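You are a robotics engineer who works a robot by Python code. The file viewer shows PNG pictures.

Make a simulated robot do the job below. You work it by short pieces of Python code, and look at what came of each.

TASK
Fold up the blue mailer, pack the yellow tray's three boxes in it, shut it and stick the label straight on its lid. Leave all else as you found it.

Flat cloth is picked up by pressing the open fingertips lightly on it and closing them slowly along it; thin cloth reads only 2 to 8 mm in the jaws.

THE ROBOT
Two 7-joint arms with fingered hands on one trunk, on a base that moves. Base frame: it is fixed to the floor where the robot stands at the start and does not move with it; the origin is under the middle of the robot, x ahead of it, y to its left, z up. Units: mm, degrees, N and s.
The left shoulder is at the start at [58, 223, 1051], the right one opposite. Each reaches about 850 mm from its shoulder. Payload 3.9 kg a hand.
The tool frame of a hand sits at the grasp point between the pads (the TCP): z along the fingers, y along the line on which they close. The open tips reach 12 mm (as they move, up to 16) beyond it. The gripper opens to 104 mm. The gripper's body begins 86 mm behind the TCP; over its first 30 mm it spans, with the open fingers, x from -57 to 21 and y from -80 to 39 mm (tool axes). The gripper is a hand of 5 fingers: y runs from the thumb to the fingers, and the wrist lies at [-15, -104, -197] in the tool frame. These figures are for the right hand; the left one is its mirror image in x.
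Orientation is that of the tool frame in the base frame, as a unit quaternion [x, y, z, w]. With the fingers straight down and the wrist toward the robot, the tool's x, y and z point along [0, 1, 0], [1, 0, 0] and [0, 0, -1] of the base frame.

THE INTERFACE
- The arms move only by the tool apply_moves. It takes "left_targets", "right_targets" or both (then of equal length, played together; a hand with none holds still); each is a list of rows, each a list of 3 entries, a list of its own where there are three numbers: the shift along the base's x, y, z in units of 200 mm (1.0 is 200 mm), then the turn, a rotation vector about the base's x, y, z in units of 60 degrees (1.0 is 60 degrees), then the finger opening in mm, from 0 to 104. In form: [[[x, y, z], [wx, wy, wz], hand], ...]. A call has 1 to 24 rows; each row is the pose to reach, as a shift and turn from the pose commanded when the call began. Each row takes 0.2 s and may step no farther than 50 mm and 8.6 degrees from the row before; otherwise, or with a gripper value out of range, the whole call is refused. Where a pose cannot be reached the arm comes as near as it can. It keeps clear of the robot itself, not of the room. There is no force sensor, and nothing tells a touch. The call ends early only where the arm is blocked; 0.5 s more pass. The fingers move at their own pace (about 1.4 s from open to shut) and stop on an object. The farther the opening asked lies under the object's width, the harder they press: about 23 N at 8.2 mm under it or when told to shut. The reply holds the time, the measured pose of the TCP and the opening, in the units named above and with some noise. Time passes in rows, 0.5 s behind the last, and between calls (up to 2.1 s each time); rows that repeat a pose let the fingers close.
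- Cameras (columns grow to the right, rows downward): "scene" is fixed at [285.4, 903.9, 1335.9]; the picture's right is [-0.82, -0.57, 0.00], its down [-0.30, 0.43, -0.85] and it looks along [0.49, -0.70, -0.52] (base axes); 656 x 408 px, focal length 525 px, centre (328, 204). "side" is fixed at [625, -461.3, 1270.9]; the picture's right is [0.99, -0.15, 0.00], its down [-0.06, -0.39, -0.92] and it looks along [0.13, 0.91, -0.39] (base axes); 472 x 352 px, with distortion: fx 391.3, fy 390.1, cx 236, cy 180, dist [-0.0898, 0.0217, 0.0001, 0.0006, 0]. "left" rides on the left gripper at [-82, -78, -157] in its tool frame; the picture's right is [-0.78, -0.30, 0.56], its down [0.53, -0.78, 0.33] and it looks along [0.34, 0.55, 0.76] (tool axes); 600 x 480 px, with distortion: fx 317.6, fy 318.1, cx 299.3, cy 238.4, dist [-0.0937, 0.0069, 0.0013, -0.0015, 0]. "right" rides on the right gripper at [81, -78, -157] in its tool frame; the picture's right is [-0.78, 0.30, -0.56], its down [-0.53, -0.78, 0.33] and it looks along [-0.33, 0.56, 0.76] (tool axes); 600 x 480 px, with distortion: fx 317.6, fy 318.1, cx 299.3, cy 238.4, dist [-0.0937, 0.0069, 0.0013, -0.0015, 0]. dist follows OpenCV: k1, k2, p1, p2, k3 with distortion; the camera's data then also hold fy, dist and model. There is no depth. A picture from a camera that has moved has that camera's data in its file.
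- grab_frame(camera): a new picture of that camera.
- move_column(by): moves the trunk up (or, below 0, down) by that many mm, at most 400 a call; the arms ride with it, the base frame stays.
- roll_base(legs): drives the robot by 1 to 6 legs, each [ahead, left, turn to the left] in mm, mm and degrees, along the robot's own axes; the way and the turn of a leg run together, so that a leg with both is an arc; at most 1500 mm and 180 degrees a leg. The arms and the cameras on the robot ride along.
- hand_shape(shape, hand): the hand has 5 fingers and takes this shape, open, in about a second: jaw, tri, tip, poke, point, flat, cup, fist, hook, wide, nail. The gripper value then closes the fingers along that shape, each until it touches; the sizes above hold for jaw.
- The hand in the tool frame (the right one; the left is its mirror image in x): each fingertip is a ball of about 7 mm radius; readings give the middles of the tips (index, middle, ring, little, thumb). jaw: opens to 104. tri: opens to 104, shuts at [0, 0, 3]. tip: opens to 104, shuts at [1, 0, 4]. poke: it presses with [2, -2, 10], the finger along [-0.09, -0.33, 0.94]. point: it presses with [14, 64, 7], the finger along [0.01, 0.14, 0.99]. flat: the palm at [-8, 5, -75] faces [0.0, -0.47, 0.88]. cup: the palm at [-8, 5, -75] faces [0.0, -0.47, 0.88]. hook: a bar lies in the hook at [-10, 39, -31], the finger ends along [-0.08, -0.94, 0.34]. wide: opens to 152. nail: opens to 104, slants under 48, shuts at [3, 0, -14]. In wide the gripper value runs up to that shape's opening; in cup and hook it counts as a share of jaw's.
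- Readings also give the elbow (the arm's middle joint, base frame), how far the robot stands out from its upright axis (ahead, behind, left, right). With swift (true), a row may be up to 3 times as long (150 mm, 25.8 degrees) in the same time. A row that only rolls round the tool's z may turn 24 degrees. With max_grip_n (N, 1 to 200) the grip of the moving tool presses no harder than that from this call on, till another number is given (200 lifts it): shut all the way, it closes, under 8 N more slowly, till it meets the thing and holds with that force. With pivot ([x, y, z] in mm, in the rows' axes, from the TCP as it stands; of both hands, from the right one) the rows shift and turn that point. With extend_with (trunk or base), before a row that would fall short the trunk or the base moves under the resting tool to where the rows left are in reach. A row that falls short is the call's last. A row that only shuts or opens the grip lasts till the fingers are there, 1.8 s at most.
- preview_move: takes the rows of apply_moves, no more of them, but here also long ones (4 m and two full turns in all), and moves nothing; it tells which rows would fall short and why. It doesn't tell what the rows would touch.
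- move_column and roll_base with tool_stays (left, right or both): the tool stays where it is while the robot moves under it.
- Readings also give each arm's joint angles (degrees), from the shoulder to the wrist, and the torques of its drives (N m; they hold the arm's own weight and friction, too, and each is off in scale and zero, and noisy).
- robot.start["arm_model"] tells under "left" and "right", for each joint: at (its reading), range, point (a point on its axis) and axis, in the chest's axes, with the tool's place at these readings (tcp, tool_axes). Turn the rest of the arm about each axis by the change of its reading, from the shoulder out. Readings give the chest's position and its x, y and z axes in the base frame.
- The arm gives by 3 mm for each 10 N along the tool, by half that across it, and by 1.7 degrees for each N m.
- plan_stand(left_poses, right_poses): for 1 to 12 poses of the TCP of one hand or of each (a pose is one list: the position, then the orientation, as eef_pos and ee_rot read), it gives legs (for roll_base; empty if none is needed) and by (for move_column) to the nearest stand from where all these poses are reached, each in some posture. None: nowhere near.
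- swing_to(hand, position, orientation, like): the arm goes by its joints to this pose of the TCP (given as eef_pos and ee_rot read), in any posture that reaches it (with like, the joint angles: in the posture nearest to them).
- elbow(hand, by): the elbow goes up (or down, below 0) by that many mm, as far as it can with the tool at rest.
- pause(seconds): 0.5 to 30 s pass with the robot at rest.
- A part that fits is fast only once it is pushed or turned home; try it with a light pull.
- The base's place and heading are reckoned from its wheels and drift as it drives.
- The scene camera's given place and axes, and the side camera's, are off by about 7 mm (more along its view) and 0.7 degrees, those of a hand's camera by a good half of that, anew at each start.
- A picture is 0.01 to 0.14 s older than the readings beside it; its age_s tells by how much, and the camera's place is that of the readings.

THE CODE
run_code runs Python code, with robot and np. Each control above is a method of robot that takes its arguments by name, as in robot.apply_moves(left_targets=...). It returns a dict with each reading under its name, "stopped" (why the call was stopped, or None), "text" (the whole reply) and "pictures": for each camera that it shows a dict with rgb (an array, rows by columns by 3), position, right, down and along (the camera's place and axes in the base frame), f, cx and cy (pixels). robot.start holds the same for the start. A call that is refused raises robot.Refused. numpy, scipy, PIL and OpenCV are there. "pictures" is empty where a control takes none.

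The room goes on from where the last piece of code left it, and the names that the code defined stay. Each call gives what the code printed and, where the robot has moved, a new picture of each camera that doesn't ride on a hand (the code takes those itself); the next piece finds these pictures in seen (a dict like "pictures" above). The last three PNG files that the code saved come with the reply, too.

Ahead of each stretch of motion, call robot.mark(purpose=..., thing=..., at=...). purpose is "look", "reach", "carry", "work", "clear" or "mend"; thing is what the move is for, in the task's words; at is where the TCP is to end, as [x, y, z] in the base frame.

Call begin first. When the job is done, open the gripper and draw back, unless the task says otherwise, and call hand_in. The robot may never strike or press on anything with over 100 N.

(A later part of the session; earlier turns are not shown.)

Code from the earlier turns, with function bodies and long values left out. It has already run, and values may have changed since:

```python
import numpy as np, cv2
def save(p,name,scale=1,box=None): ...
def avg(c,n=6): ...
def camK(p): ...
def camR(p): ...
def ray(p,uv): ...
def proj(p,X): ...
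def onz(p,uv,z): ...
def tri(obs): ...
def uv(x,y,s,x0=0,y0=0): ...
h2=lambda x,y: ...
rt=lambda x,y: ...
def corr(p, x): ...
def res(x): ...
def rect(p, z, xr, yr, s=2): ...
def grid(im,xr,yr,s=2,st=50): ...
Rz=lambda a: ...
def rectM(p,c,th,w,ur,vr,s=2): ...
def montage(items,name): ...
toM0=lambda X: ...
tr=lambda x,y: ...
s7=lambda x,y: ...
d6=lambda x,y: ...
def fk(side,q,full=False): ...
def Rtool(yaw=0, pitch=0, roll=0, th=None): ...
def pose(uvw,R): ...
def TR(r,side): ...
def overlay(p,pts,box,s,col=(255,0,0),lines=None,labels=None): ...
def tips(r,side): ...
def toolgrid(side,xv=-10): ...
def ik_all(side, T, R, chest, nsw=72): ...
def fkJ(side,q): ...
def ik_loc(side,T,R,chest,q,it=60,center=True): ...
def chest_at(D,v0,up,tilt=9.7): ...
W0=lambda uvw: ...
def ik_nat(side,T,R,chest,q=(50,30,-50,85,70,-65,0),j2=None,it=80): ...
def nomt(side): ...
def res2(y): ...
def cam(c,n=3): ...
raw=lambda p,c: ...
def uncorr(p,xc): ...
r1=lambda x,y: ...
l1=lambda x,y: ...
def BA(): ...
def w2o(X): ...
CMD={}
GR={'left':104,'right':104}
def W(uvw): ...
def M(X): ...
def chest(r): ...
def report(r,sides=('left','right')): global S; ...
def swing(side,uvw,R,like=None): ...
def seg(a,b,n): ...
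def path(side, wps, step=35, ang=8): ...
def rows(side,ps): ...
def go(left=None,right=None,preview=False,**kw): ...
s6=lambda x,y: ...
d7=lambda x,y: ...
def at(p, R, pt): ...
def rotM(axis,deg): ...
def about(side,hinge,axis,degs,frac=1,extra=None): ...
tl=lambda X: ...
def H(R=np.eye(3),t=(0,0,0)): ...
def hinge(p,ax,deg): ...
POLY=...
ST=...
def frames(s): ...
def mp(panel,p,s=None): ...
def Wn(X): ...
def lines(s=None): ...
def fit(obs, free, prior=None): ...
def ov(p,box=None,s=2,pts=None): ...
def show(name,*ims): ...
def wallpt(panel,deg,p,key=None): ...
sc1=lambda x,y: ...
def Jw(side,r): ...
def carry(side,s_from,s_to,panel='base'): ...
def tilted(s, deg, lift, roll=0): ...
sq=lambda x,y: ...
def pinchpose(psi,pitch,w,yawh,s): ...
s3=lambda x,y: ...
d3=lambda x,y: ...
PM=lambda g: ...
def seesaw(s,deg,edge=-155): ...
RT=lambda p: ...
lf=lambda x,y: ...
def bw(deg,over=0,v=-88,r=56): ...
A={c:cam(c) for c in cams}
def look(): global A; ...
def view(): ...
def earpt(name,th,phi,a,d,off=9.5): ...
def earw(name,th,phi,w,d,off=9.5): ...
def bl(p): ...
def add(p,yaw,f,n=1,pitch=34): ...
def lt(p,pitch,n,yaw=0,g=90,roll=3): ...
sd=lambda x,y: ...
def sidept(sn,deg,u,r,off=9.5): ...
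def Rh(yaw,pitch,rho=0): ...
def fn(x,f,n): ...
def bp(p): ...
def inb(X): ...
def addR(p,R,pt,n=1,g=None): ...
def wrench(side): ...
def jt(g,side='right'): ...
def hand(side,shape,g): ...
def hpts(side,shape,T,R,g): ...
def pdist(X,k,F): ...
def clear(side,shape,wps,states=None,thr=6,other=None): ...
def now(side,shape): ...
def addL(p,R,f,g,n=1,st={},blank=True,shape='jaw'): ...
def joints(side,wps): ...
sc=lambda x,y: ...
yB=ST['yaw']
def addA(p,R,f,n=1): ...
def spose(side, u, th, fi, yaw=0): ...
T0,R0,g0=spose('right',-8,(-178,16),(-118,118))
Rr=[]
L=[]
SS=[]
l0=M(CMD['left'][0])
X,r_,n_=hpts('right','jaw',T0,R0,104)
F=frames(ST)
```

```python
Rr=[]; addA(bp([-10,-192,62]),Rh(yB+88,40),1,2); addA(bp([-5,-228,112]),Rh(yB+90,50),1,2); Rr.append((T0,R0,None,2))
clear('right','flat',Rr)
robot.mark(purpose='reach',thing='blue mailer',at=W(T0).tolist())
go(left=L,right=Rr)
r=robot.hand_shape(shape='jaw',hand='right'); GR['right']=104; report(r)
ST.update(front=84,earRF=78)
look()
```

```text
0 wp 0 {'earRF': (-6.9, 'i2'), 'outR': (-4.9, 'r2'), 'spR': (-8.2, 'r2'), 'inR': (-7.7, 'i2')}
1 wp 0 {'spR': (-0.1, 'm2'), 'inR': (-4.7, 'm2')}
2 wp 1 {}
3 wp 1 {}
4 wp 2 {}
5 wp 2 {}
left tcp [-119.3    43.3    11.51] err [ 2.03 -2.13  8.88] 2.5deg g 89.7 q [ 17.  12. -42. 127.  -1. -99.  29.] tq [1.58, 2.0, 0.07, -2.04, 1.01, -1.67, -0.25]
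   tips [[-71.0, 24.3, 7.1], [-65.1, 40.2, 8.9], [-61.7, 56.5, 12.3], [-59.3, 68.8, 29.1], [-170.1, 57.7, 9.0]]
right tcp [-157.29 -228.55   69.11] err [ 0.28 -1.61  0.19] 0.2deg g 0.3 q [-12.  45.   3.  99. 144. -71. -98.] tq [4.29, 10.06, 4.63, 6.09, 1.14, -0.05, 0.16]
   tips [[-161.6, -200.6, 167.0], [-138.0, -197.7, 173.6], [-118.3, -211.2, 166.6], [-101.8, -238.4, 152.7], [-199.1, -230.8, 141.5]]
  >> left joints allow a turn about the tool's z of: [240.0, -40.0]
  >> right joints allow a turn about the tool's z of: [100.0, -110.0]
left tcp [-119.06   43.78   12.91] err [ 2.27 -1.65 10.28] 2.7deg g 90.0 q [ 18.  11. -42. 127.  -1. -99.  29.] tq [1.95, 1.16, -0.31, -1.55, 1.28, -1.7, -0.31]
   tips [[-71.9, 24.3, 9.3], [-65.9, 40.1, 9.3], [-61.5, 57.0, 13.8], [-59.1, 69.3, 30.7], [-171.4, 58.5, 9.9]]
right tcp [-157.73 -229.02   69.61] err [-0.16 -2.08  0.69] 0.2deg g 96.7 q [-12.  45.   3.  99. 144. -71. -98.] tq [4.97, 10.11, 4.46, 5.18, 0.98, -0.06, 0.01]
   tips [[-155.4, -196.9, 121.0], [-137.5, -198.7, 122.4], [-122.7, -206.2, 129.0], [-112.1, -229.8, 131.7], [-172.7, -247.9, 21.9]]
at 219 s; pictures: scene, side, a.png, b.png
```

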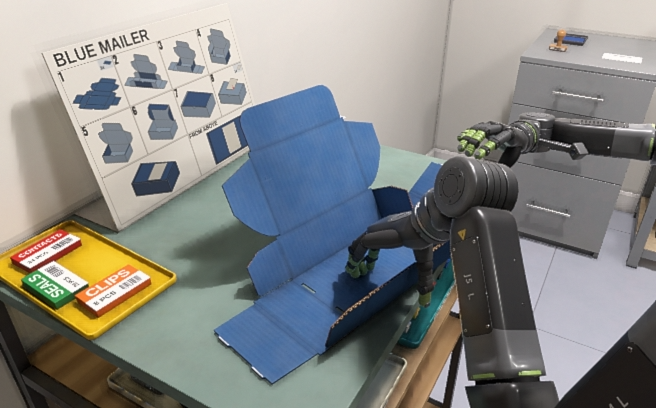

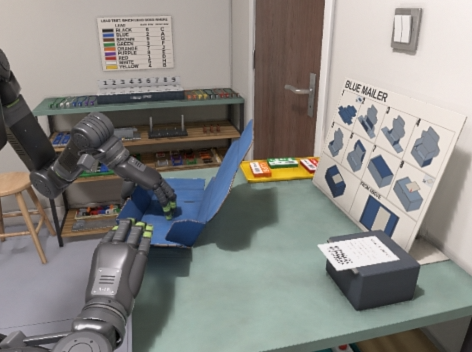

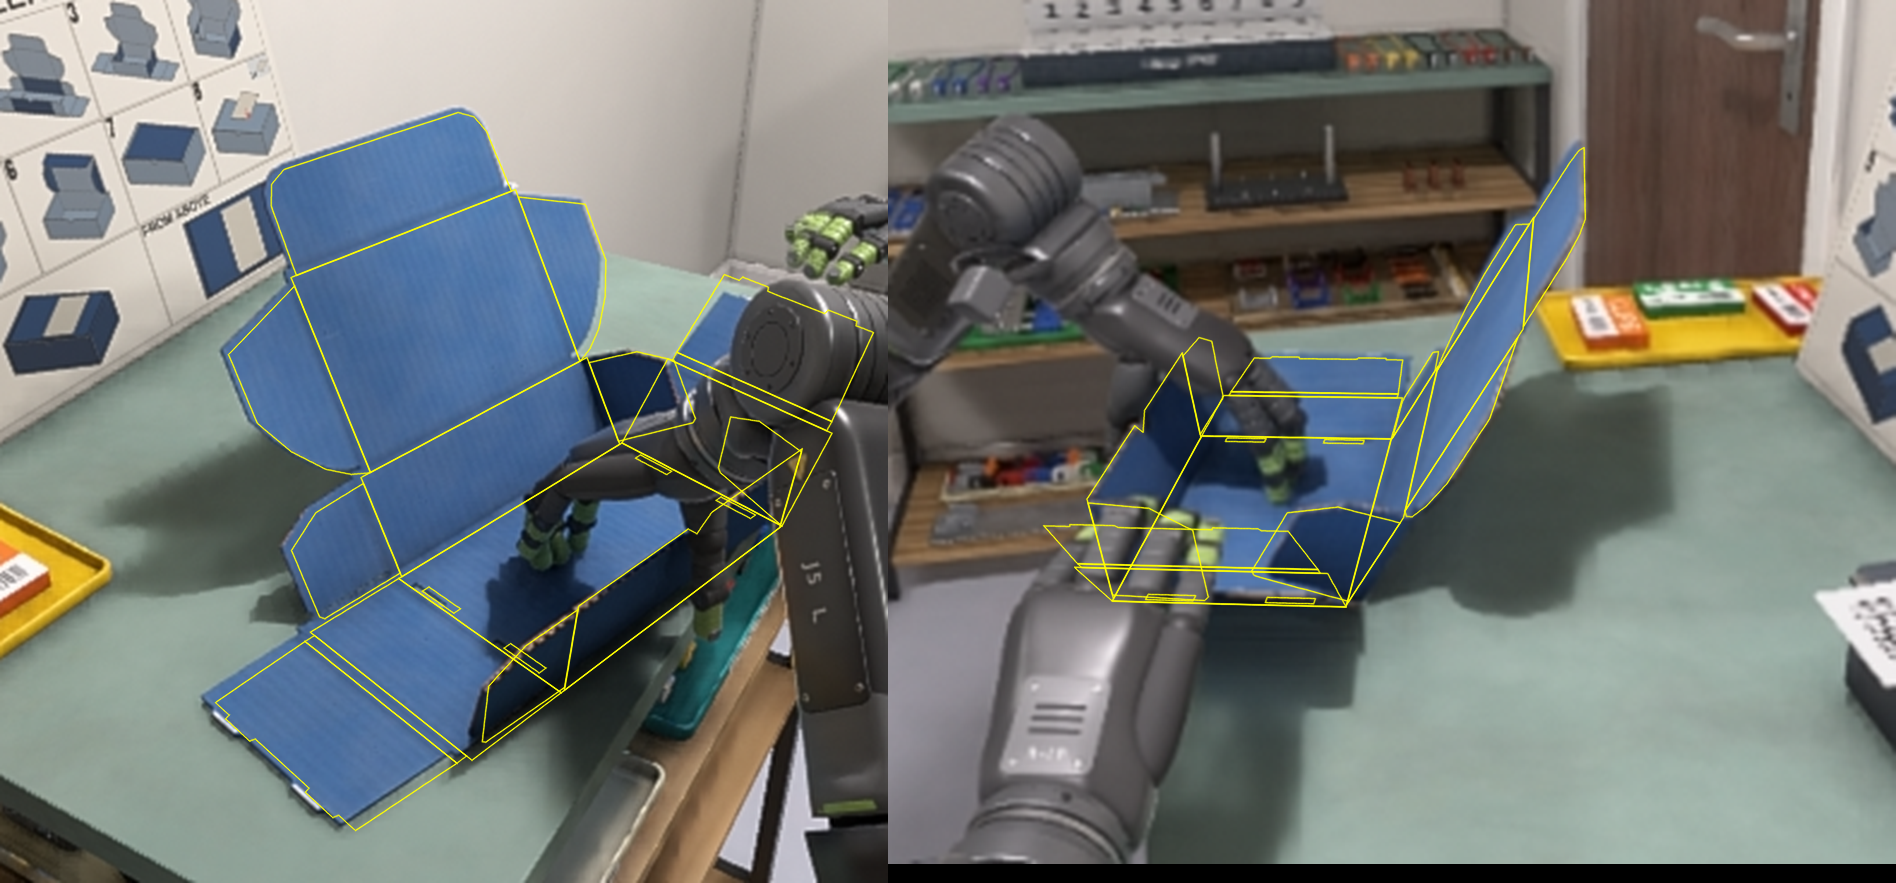

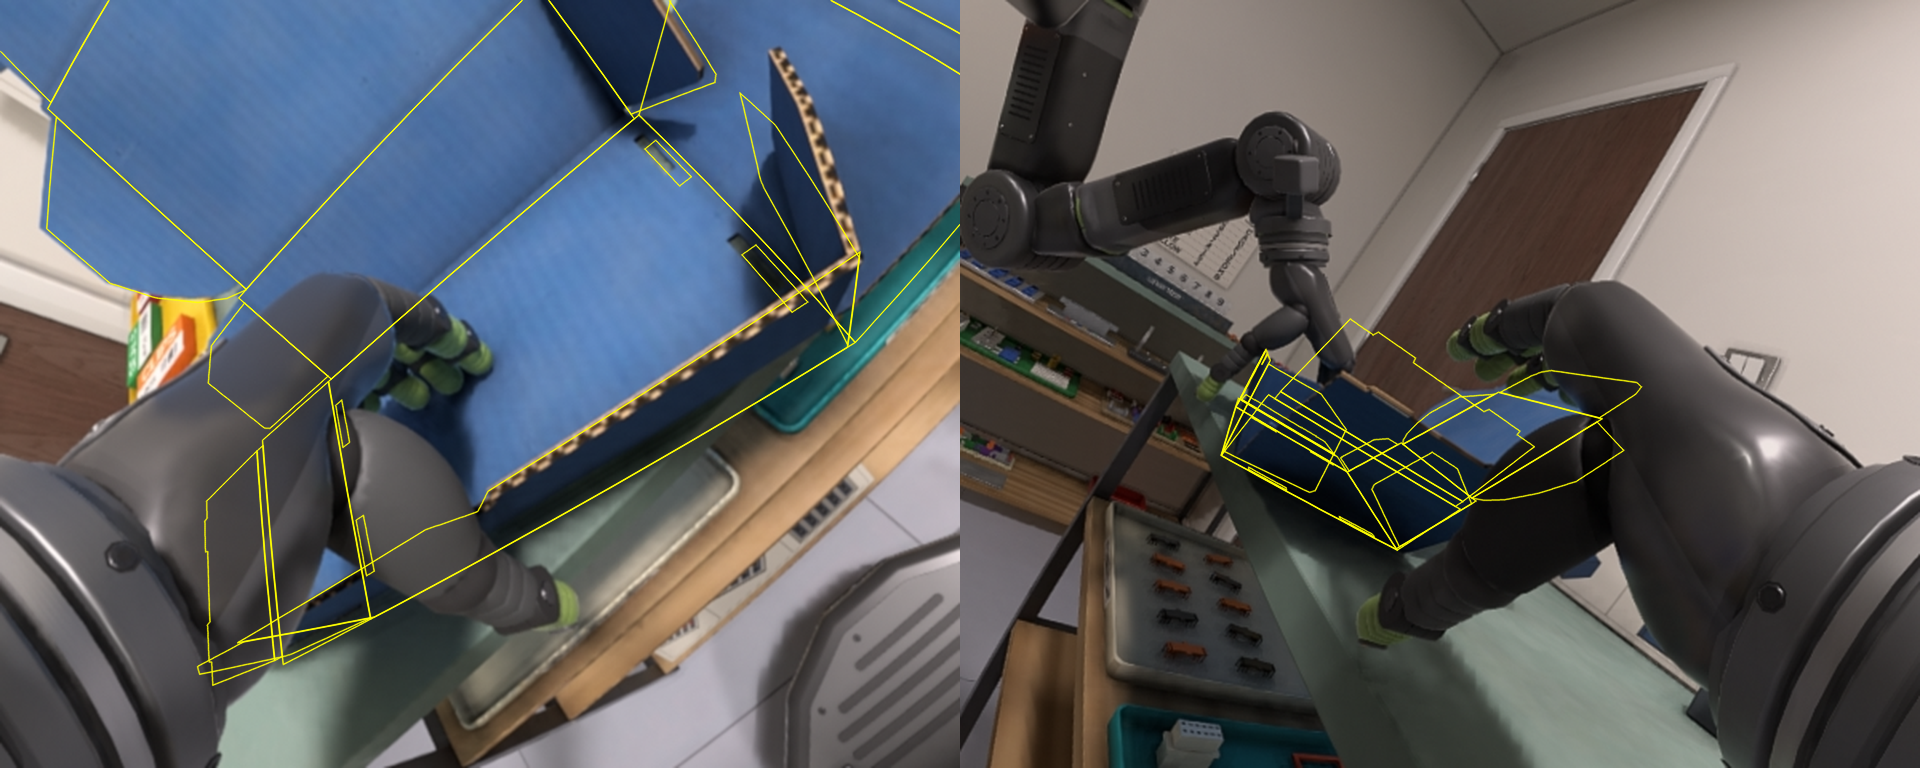

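```python
save(A['scene'],'a.png',4,(200,70,500,400)); save(A['left'],'b.png',2.5); save(A['right'],'c.png',5,(130,170,420,370))
```

```text
at 219 s; pictures: a.png, b.png, c.png
```

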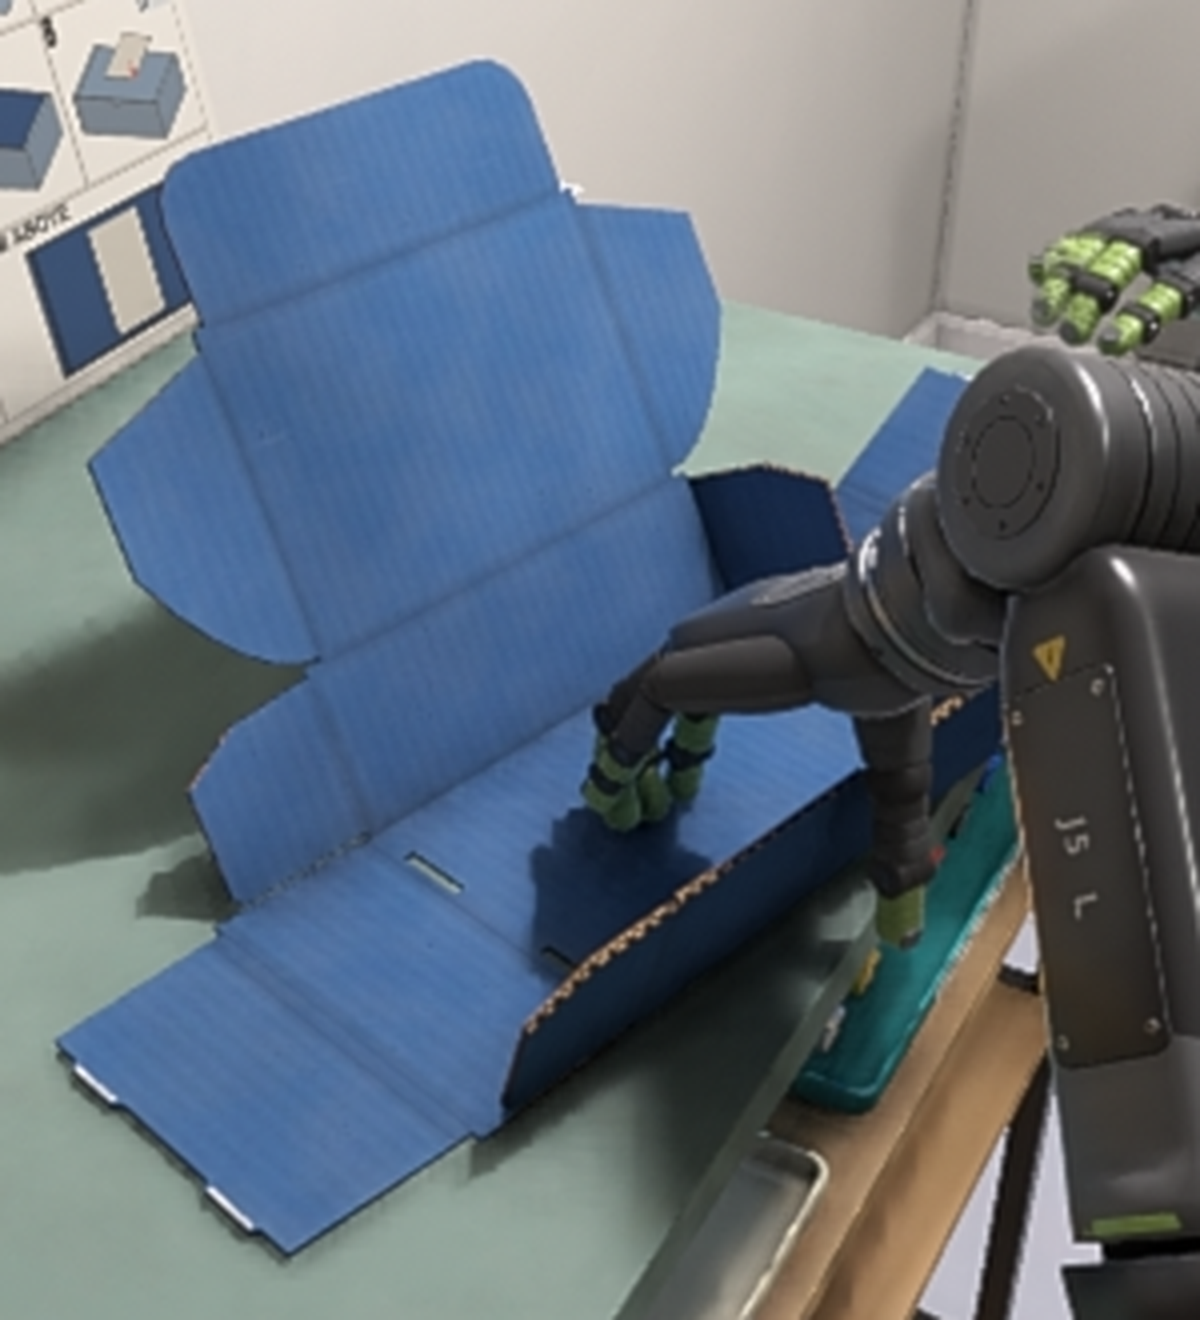

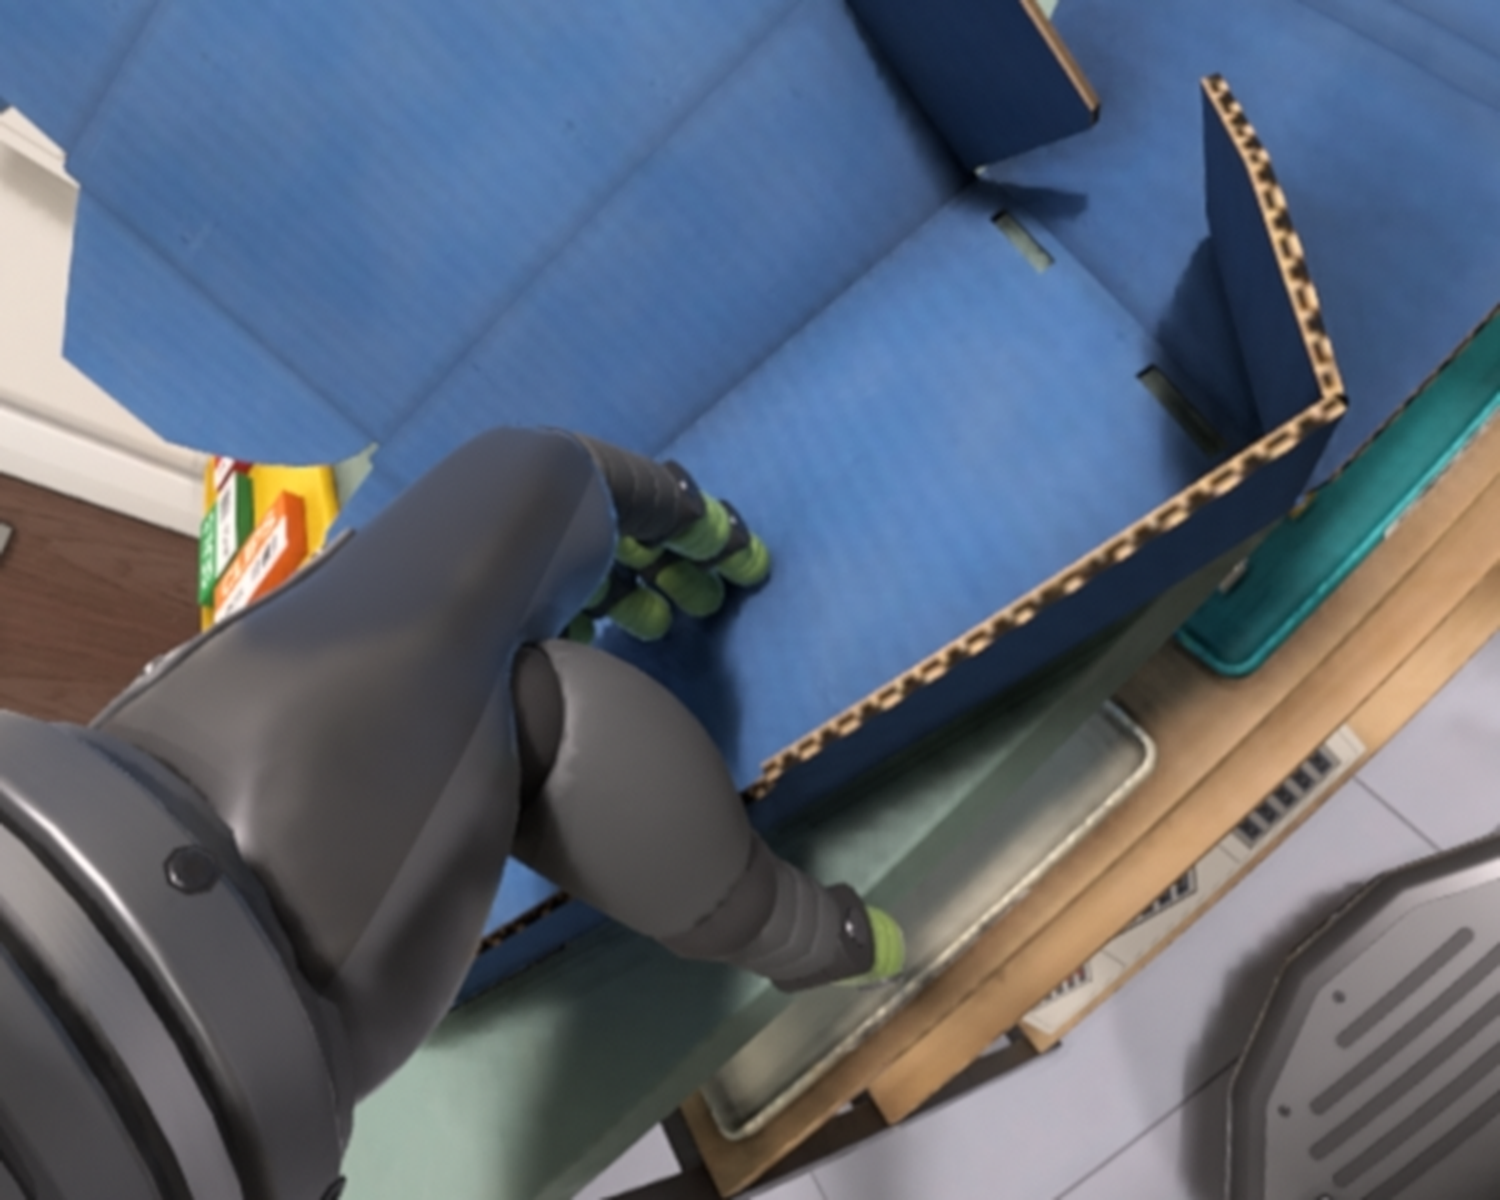

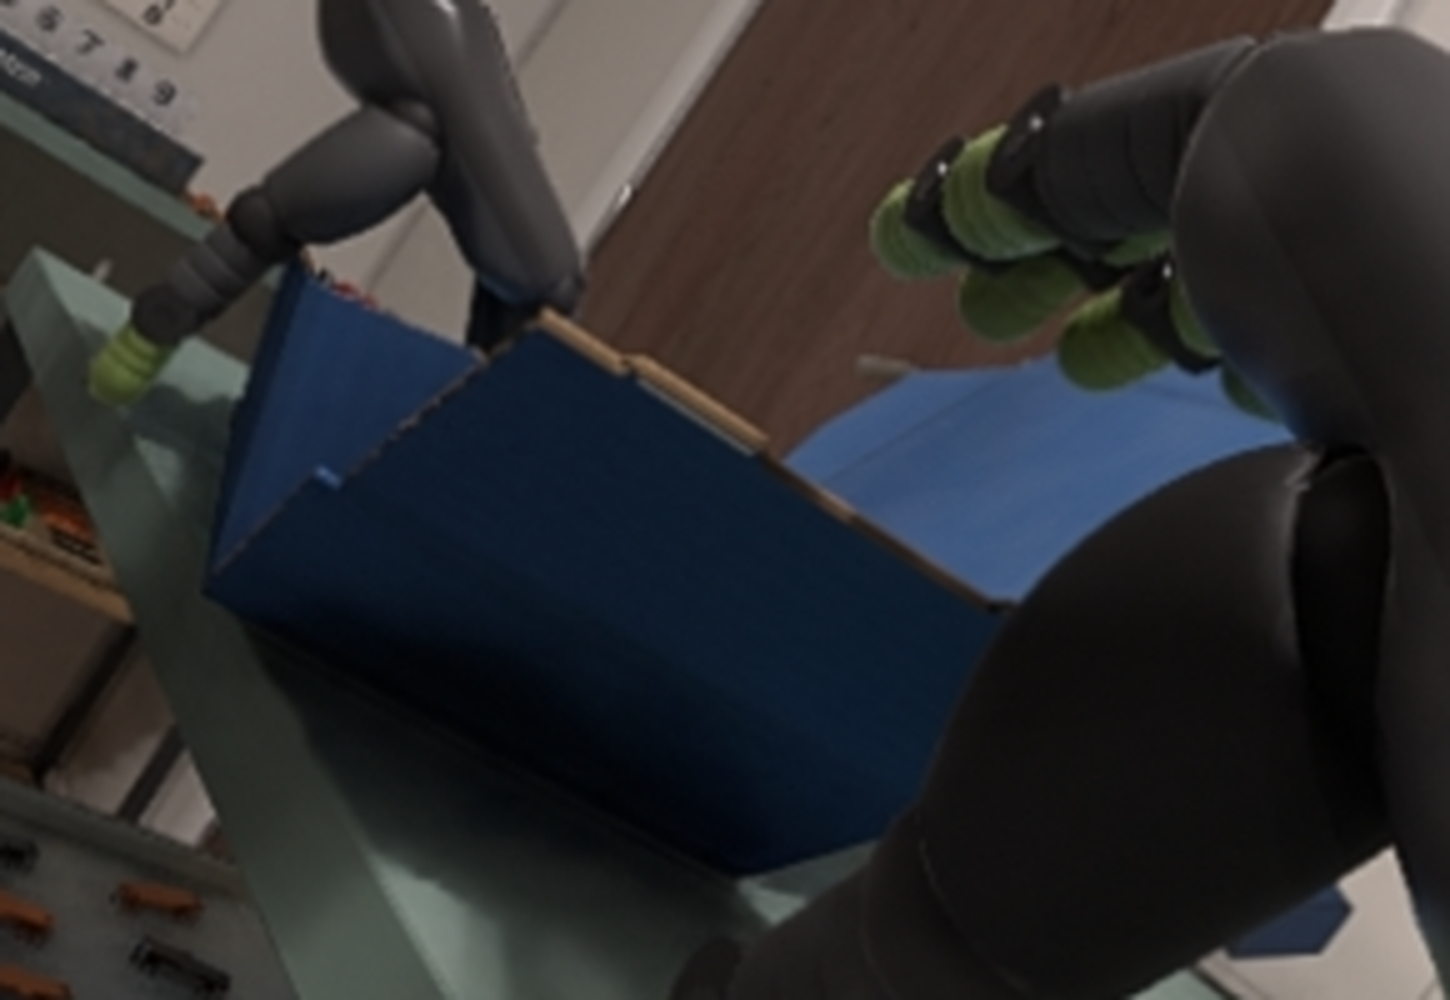

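```python
P=A['scene'];Rc=A['right'];Lc=A['left']
sc=lambda x,y:np.array(uv(x,y,4,200,70)); rc=lambda x,y:np.array(uv(x,y,5,130,170))
obs=[(P,sc(367,836),'base',(68,105.7)),(P,sc(435,873),'base',(35,101.7)),(P,sc(56,1044),'base',(60,248)),(P,sc(288,1254),'base',(-60,248)),(P,sc(216,931),'base',(68,176)),(P,sc(480,1139),'base',(-68,176)),
(Lc,lf(1022,242),'base',(35,-101.7)),(Lc,lf(1182,410),'base',(-35,-101.7)),(Lc,lf(978,173),'base',(68,-105.7)),(Rc,rc(205,592),'base',(-68,-107,-2)),(Rc,rc(735,877),'base',(68,-107,-2)),
(P,sc(318,658),'back',(135.5,97)),(P,sc(672,471),'back',(135.5,-97)),(Lc,lf(378,443),'back',(135.5,97)),
(Lc,lf(1337,402),'front',(-134,-104.5)),(Rc,rc(300,258),'front',(-134,-104.5)),(Lc,lf(1207,78),'earRF',(-116.5,-166.7)),(Lc,lf(1095,108),'earRB',(73,-166.7)),(P,sc(830,484),'earRB',(116.5,-166.7)),
(Rc,rc(545,310),'inR',(-60,-248)),(P,sc(927,368),'inR',(60,-248)),(Rc,rc(315,470),'outR',(-68,-176))]
fit(obs,['u','v','yaw','back','front','earRF','earRB','outR','inR'])
from scipy.optimize import minimize
def sw(side,X):
    Y=inb(X); return np.c_[107+Y[:,1] if side=='right' else 107-Y[:,1],Y[:,2]+1]
def chain(x):
    a=np.radians(np.cumsum(x)); d=np.c_[-np.cos(a),np.sin(a)]*np.array([69,7,66])[:,None]; return np.vstack([[0,0],np.cumsum(d,0)])
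def sim(side,wps,x0=(33,0,0),rest=(36,0,0),every=1):
    x=np.array(x0,float); rest=np.array(rest,float); prev=(CMD[side][0],CMD[side][1],GR[side]); out=[]
    for i,p in enumerate(path(side,wps)):
        for T,R,g in seg(prev,p,6):
            X,r_,n_=hpts(side,'jaw',M(T),R,g); k=(n_!='cam')&(n_!='wrist'); Q=sw(side,X[k]); rr=r_[k]; nn=n_[k]
            def pen(x):
                C=chain(x); o=[]
                for a,b in zip(C[:-1],C[1:]):
                    e=b-a; t=np.clip((Q-a)@e/(e@e),0,1); o.append(rr+1-np.linalg.norm(Q-a-t[:,None]*e,axis=1))
                return np.array(o)
            def E(x):
                o=np.maximum(pen(x),0).max(1); return .5*170*(np.radians(x-rest)**2).sum()+.5*100*np.radians(max(x[0]-65,0))**2+.5*8*(o**2).sum()
            x=minimize(E,x,method='Powell',bounds=[(a-8,a+8) for a in x],options=dict(xtol=.05,ftol=1e-5)).x; rest=np.maximum(rest,np.r_[.4*x[0],.5*x[1:]])
        o=pen(x); prev=p
        print(i,'g%d'%p[2],'out %.0f alpha %.0f'%(x[0],x[1]+x[2]),[(['out','sp','in'][j],str(nn[o[j].argmax()]),round(o[j].max()*8,1),Q[o[j].argmax()].round().tolist()) for j in range(3) if o[j].max()>0])
def inpt(al,r,off=8.5,th=90):
    C=chain((th,al/2,al/2)); e=(C[3]-C[2])/66; return C[2]+e*r+np.array([-e[1],e[0]])*off-[0,1]
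U=-8; Rr=[]
def addS(th,fi,n=1,side='right',lst=None): (Rr if lst is None else lst).append(spose(side,U,th,fi)+(n,))
addS((-172,18),(-143,66),4); addS((-140,20),(-115,63),1); addS((-108,28),(-80,76),1); addS((-76,37),(-43,94),1); addS((-46,45),(-10,106),1); addS((-22,50),(16,112),1)
for al,r,wt,n in[(50,46,52,1),(72,48,48,1),(95,50,43,1),(120,50,37,1),(145,48,32,1),(163,46,28,1)]:
    addS((-9,wt),inpt(al,r),n)
for T,R,g,n in Rr: print(inb(T).round(1),round(g),round(np.degrees(np.arccos(-R[2,2]))))
sim('right',Rr,x0=(ST['outR'],0,0),rest=(ST['outR']+2,0,0))
```

```text
{'u': -72.4, 'v': 17.9, 'yaw': -15.6, 'back': 60.4, 'front': 76.7, 'earRF': 67.2, 'earRB': 69.8, 'outR': 35.3, 'inR': 0.9} res [[0.8, -0.4], [0.7, -0.4], [1.5, -0.7], [1.2, -0.5], [1.1, -1.5], [1.6, -0.9], [-0.1, -0.4], [-0.8, 0.6], [-0.7, -0.0], [-1.6, 1.6], [0.5, 2.2], [1.2, 0.5], [0.0, 1.1], [0.5, -0.6], [-0.6, 1.8], [2.8, 4.6], [0.7, 3.5], [0.3, 0.5], [-0.3, -1.7], [1.4, 0.7], [1.1, -1.1], [0.7, 0.4]]
[[  -8.  -267.1   44.1]] 41 60
[[  -8.  -237.2   43.5]] 35 61
[[  -8.  -203.7   54. ]] 41 61
[[  -8.  -169.1   67.5]] 51 61
[[  -8.  -137.6   77.5]] 56 61
[[  -8.  -112.5   83.1]] 58 60
[[ -8.  -97.5  83.5]] 57 56
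[[ -8.  -89.7  75. ]] 59 42
[[ -8.  -84.8  63. ]] 58 29
[[ -8.  -85.1  48.7]] 50 16
[[ -8.  -90.7  37.2]] 35 6
[[ -8.  -96.8  31.2]] 23 1
0 g88 out 37 alpha -0 []
1 g72 out 37 alpha -0 []
2 g56 out 37 alpha -0 []
3 g41 out 37 alpha -0 []
4 g34 out 37 alpha -0 []
5 g40 out 46 alpha 13 [('in', 'm2', np.float64(0.2), [-94.0, 108.0])]
6 g50 out 61 alpha 28 [('in', 'm2', np.float64(0.8), [-43.0, 95.0])]
7 g55 out 67 alpha 58 [('in', 'm2', np.float64(1.1), [-10.0, 107.0])]
8 g57 out 75 alpha 62 [('out', 't2', np.float64(1.2), [-22.0, 51.0]), ('in', 'm2', np.float64(0.7), [16.0, 113.0])]
9 g56 out 89 alpha 51 [('out', 't2', np.float64(2.9), [-9.0, 53.0]), ('in', 'm2', np.float64(0.5), [33.0, 111.0])]
10 g58 out 89 alpha 62 [('out', 't2', np.float64(2.5), [-9.0, 51.0]), ('in', 'm2', np.float64(0.8), [40.0, 105.0])]
11 g59 out 89 alpha 72 [('out', 't2', np.float64(2.4), [-9.0, 49.0]), ('in', 'm2', np.float64(1.0), [47.0, 98.0])]
12 g58 out 89 alpha 84 [('out', 't2', np.float64(2.6), [-9.0, 46.0]), ('in', 'm2', np.float64(1.2), [52.0, 88.0])]
13 g58 out 89 alpha 95 [('out', 't2', np.float64(2.9), [-9.0, 44.0]), ('in', 'm2', np.float64(1.3), [56.0, 78.0])]
14 g53 out 88 alpha 108 [('out', 't2', np.float64(3.3), [-9.0, 41.0]), ('in', 'm2', np.float64(1.6), [55.0, 66.0])]
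15 g49 out 88 alpha 120 [('out', 't2', np.float64(4.1), [-9.0, 38.0]), ('in', 'm2', np.float64(1.7), [54.0, 55.0])]
16 g42 out 88 alpha 132 [('out', 't2', np.float64(4.9), [-9.0, 36.0]), ('in', 'm2', np.float64(1.9), [48.0, 45.0])]
17 g35 out 88 alpha 144 [('out', 't2', np.float64(5.9), [-9.0, 33.0]), ('in', 'm2', np.float64(2.2), [41.0, 37.0])]
18 g22 out 87 alpha 161 [('out', 't2', np.float64(7.7), [-9.0, 29.0]), ('in', 'm2', np.float64(2.5), [29.0, 29.0])]
at 219 s; pictures: none, as the robot has not moved
```

```python
yB=ST['yaw']; Rp=Rh(yB+90,58); Rr=[];SS=[]
def addJ(p,R,f,g,n=1,st={}): Rr.append((at(bp(p),R,jt(g)[f]),R,g,n)); SS.append(st)
addJ([105,-212,120],Rp,0,98,3); addJ([153,-170,117],Rp,0,98,2); addJ([153,-132,115],Rp,0,98,1); addJ([104,-132,118],Rp,0,98,2,dict(back=76,lid=3,end=1)); addJ([104,-180,116],Rp,0,92,1,dict(back=71,end=1)); addJ([85,-240,92],Rp,0,62,2,dict(back=71))
addS((-168,19),(-139,66),2); SS.append(dict(back=71))
npush=len(Rr)
clear('right','jaw',Rr,SS)
addS((-140,21),(-114,65),1); addS((-108,28),(-80,76),1); addS((-76,37),(-43,94),1); addS((-46,45),(-10,106),1); addS((-22,50),(16,112),1)
for al,r,wt,n in[(50,46,52,1),(72,48,48,1)]: addS((-8.5,wt),inpt(al,r),n)
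X=now('left','jaw'); clear('right','jaw',Rr,[dict(back=71,outR=90,spR=36,inR=36,earRF=90,earRB=90)]*len(Rr),other=X,thr=-50)
T,R,g,_=Rr[-1]; Y=hpts('right','jaw',T,R,g); print((np.linalg.norm(Y[0][:,None]-X[0],axis=2)-X[1]-Y[1][:,None]).min())
go(right=Rr,preview=True)
```

```text
0 wp 0 {}
1 wp 0 {}
2 wp 0 {}
3 wp 1 {}
4 wp 1 {}
5 wp 2 {'dustR': (0.4, 'i2')}
6 wp 3 {}
7 wp 3 {'dustR': (-3.4, 'i2')}
8 wp 4 {}
9 wp 5 {}
10 wp 5 {}
11 wp 6 {}
12 wp 6 {}
13 wp 6 {}
0 wp 0 {}
1 wp 0 {}
2 wp 0 {}
3 wp 1 {}
4 wp 1 {}
5 wp 2 {}
6 wp 3 {}
7 wp 3 {}
8 wp 4 {}
9 wp 5 {}
10 wp 5 {}
11 wp 6 {}
12 wp 6 {}
13 wp 6 {}
14 wp 7 {}
15 wp 8 {}
16 wp 9 {}
17 wp 10 {}
18 wp 11 {}
19 wp 12 {}
20 wp 13 {}
21 wp 13 {}
41.44769298760013
22 rows: every row is in reach
right fingertips at the last pose, as now bent (base frame): [[571.0, 294.0, 936.0], [588.0, 292.0, 934.0], [604.0, 287.0, 938.0], [616.0, 270.0, 950.0], [560.0, 206.0, 856.0]]
at 221 s; pictures: scene, side
```

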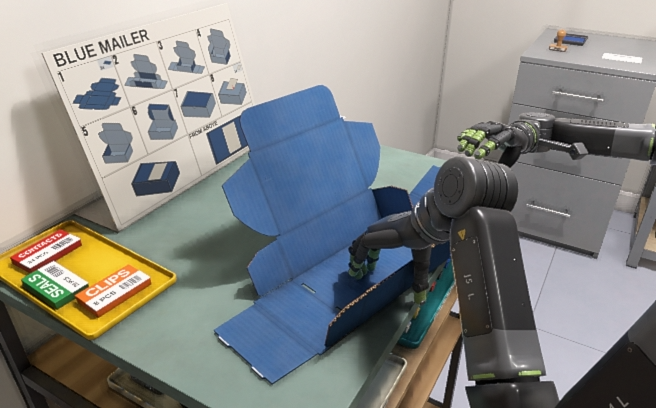

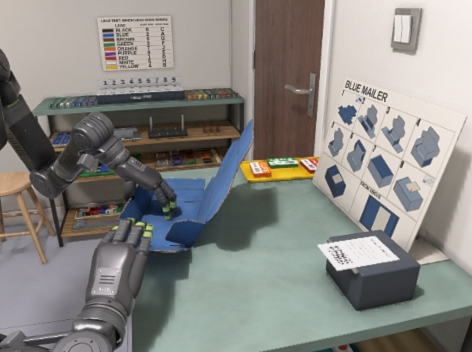

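```python
look()
print(ST)
print(npush, len(Rr))
for w in Rr: print(np.round(w[0],1), w[2:], )
```

```text
{'u': -72.38777395723079, 'v': 17.91960255515527, 'w': 0, 'yaw': -15.569541756981986, 'tilt': 0, 'roll': 0, 'front': 76.71323885906644, 'back': 60.43717544562776, 'lid': 0.14140868644455273, 'tuck': 0, 'earLF': 2.1436842591669127, 'earRF': 67.18232245665936, 'earLB': 0, 'earRB': 69.82382593319781, 'outL': 0, 'outR': 35.25719800635798, 'spL': 0, 'spR': 0, 'inL': 0, 'inR': 0.9266560188015963, 'dustL': 0, 'dustR': 0}
7 14
[ -31.  -247.2   74.1] (98, 3)
[  26.5 -219.6   71.1] (98, 2)
[  36.7 -183.    69.1] (98, 1)
[ -10.5 -169.8   72.1] (98, 2)
[ -23.  -214.6   72.7] (92, 1)
[ -55.3 -259.9   61.6] (62, 2)
[-150.7 -233.4   44.6] (40.226805085936306, 2)
[-143.6 -207.9   45.1] (36.10772935672255, 1)
[-134.8 -176.1   54. ] (40.569775957799216, 1)
[-125.5 -142.8   67.5] (50.86349520030045, 1)
[-117.  -112.5   77.5] (55.83078426785913, 1)
[-110.3  -88.3   83.1] (57.71863585079137, 1)
[-106.2  -73.6   83.4] (56.50852886438361, 1)
[-104.1  -66.1   75. ] (58.86242667987882, 1)
at 225 s; pictures: a.png, b.png
```

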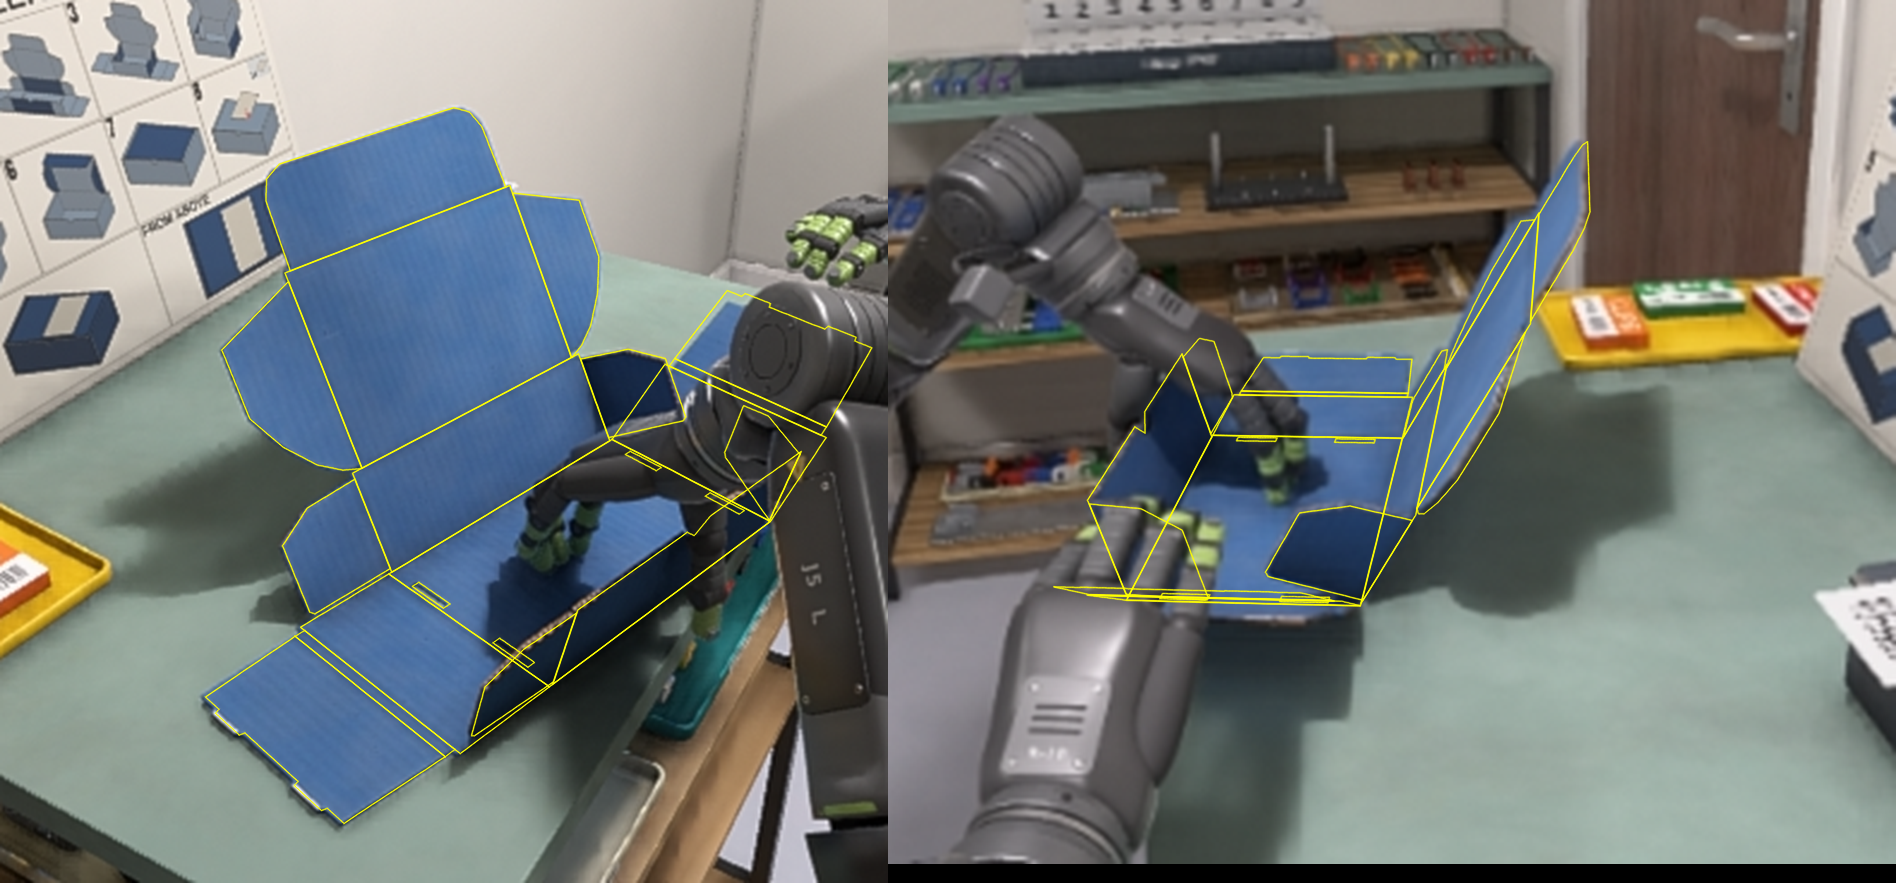

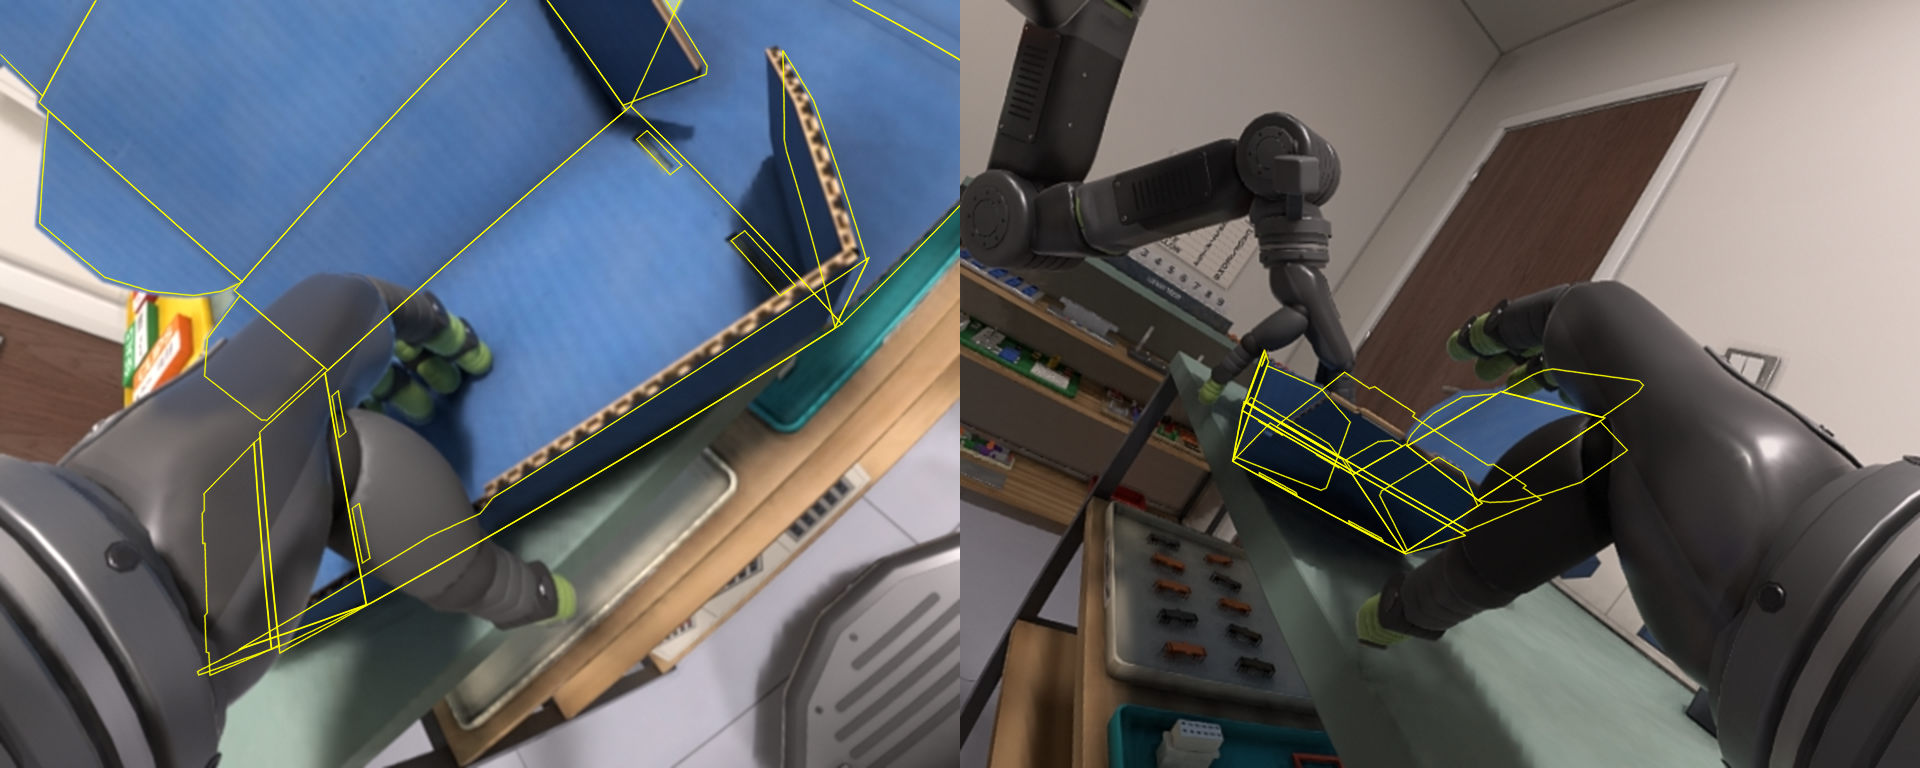

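```python
for k,v in POLY.items(): print(k, np.round(np.array(v),1).tolist())
```

```text
base [[-68, -107], [68, -107], [68, 107], [-68, 107]]
front [[-68.0, -104.5], [-134.0, -104.5], [-134.0, -11.0], [-124.0, 0.0], [-134.0, 11.0], [-134.0, 104.5], [-68.0, 104.5]]
back [[68.0, -104.5], [135.5, -104.5], [135.5, 104.5], [68.0, 104.5]]
lid [[135.5, -97.0], [264.0, -97.0], [264.0, 97.0], [135.5, 97.0]]
tuck [[264, -93], [308, -91], [320, -85], [326, -73], [326, 73], [320, 85], [308, 91], [264, 93]]
earLF [[-70.5, 104.5], [-70.5, 164.0], [-73.0, 166.7], [-116.5, 166.7], [-129.5, 142.5], [-131.5, 104.5]]
slotLF [[-21.0, 99.0], [-49.0, 99.0], [-49.0, 104.5], [-21.0, 104.5]]
earLB [[70.5, 104.5], [70.5, 164.0], [73.0, 166.7], [116.5, 166.7], [129.5, 142.5], [131.5, 104.5]]
slotLB [[21.0, 99.0], [49.0, 99.0], [49.0, 104.5], [21.0, 104.5]]
outL [[-68, 107], [-68, 176], [68, 176], [68, 107]]
spL [[-64, 176], [-64, 183], [64, 183], [64, 176]]
inL [[-64, 183], [-60, 248], [-47, 248], [-46, 251], [-24, 251], [-23, 248], [23, 248], [24, 251], [46, 251], [47, 248], [60, 248], [64, 183]]
dustL [[135.5, 97.0], [136.0, 99.0], [140.0, 110.0], [150.0, 125.0], [169.0, 142.0], [192.7, 155.3], [236.0, 155.3], [258.5, 97.0]]
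earRF [[-70.5, -104.5], [-70.5, -164.0], [-73.0, -166.7], [-116.5, -166.7], [-129.5, -142.5], [-131.5, -104.5]]
slotRF [[-21.0, -99.0], [-49.0, -99.0], [-49.0, -104.5], [-21.0, -104.5]]
earRB [[70.5, -104.5], [70.5, -164.0], [73.0, -166.7], [116.5, -166.7], [129.5, -142.5], [131.5, -104.5]]
slotRB [[21.0, -99.0], [49.0, -99.0], [49.0, -104.5], [21.0, -104.5]]
outR [[-68, -107], [-68, -176], [68, -176], [68, -107]]
spR [[-64, -176], [-64, -183], [64, -183], [64, -176]]
inR [[-64, -183], [-60, -248], [-47, -248], [-46, -251], [-24, -251], [-23, -248], [23, -248], [24, -251], [46, -251], [47, -248], [60, -248], [64, -183]]
dustR [[135.5, -97.0], [136.0, -99.0], [140.0, -110.0], [150.0, -125.0], [169.0, -142.0], [192.7, -155.3], [236.0, -155.3], [258.5, -97.0]]
at 225 s; pictures: none, as the robot has not moved
```

```python
robot.mark(purpose='work',thing='blue mailer: stand the back wall up and roll the right side wall over the ears',at=W(Rr[-1][0]).tolist())
r=go(right=Rr)
wrench('left'); wrench('right')
ST.update(outR=90,spR=36,inR=36)
look()
```

```text
left tcp [-119.45   43.92   10.71] err [ 1.88 -1.52  8.08] 2.5deg g 83.9 q [ 17.  12. -42. 127.  -1. -99.  29.] tq [2.03, 1.74, -0.16, -0.96, 0.98, -1.82, -0.37]
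   tips [[-71.2, 24.2, 7.6], [-65.9, 41.9, 9.2], [-69.7, 58.2, 11.1], [-64.5, 71.6, 26.0], [-167.8, 57.6, 8.8]]
right tcp [-104.6   -67.75   75.51] err [-0.49 -1.63  0.5 ] 0.1deg g 59.3 q [ 17.  46. -31. 114. 110. -41. -64.] tq [6.82, 6.84, 4.05, 5.98, 0.61, 0.42, 0.19]
   tips [[-102.0, -37.5, 96.9], [-86.1, -42.6, 96.9], [-70.5, -48.8, 99.1], [-57.3, -59.0, 110.8], [-111.4, -91.6, 48.0]]
  >> right joints allow a turn about the tool's z of: [20.0, -170.0]
left rot [-0.86 -2.35  0.02] M [-0.51 -1.38  0.01] F [12.6 -8.8 26.8]
right rot [ 0.05 -0.08  0.07] M [ 0.03 -0.05  0.04] F [-2.4 -7.6 -0.4]
at 230 s; pictures: scene, side, a.png, b.png
```

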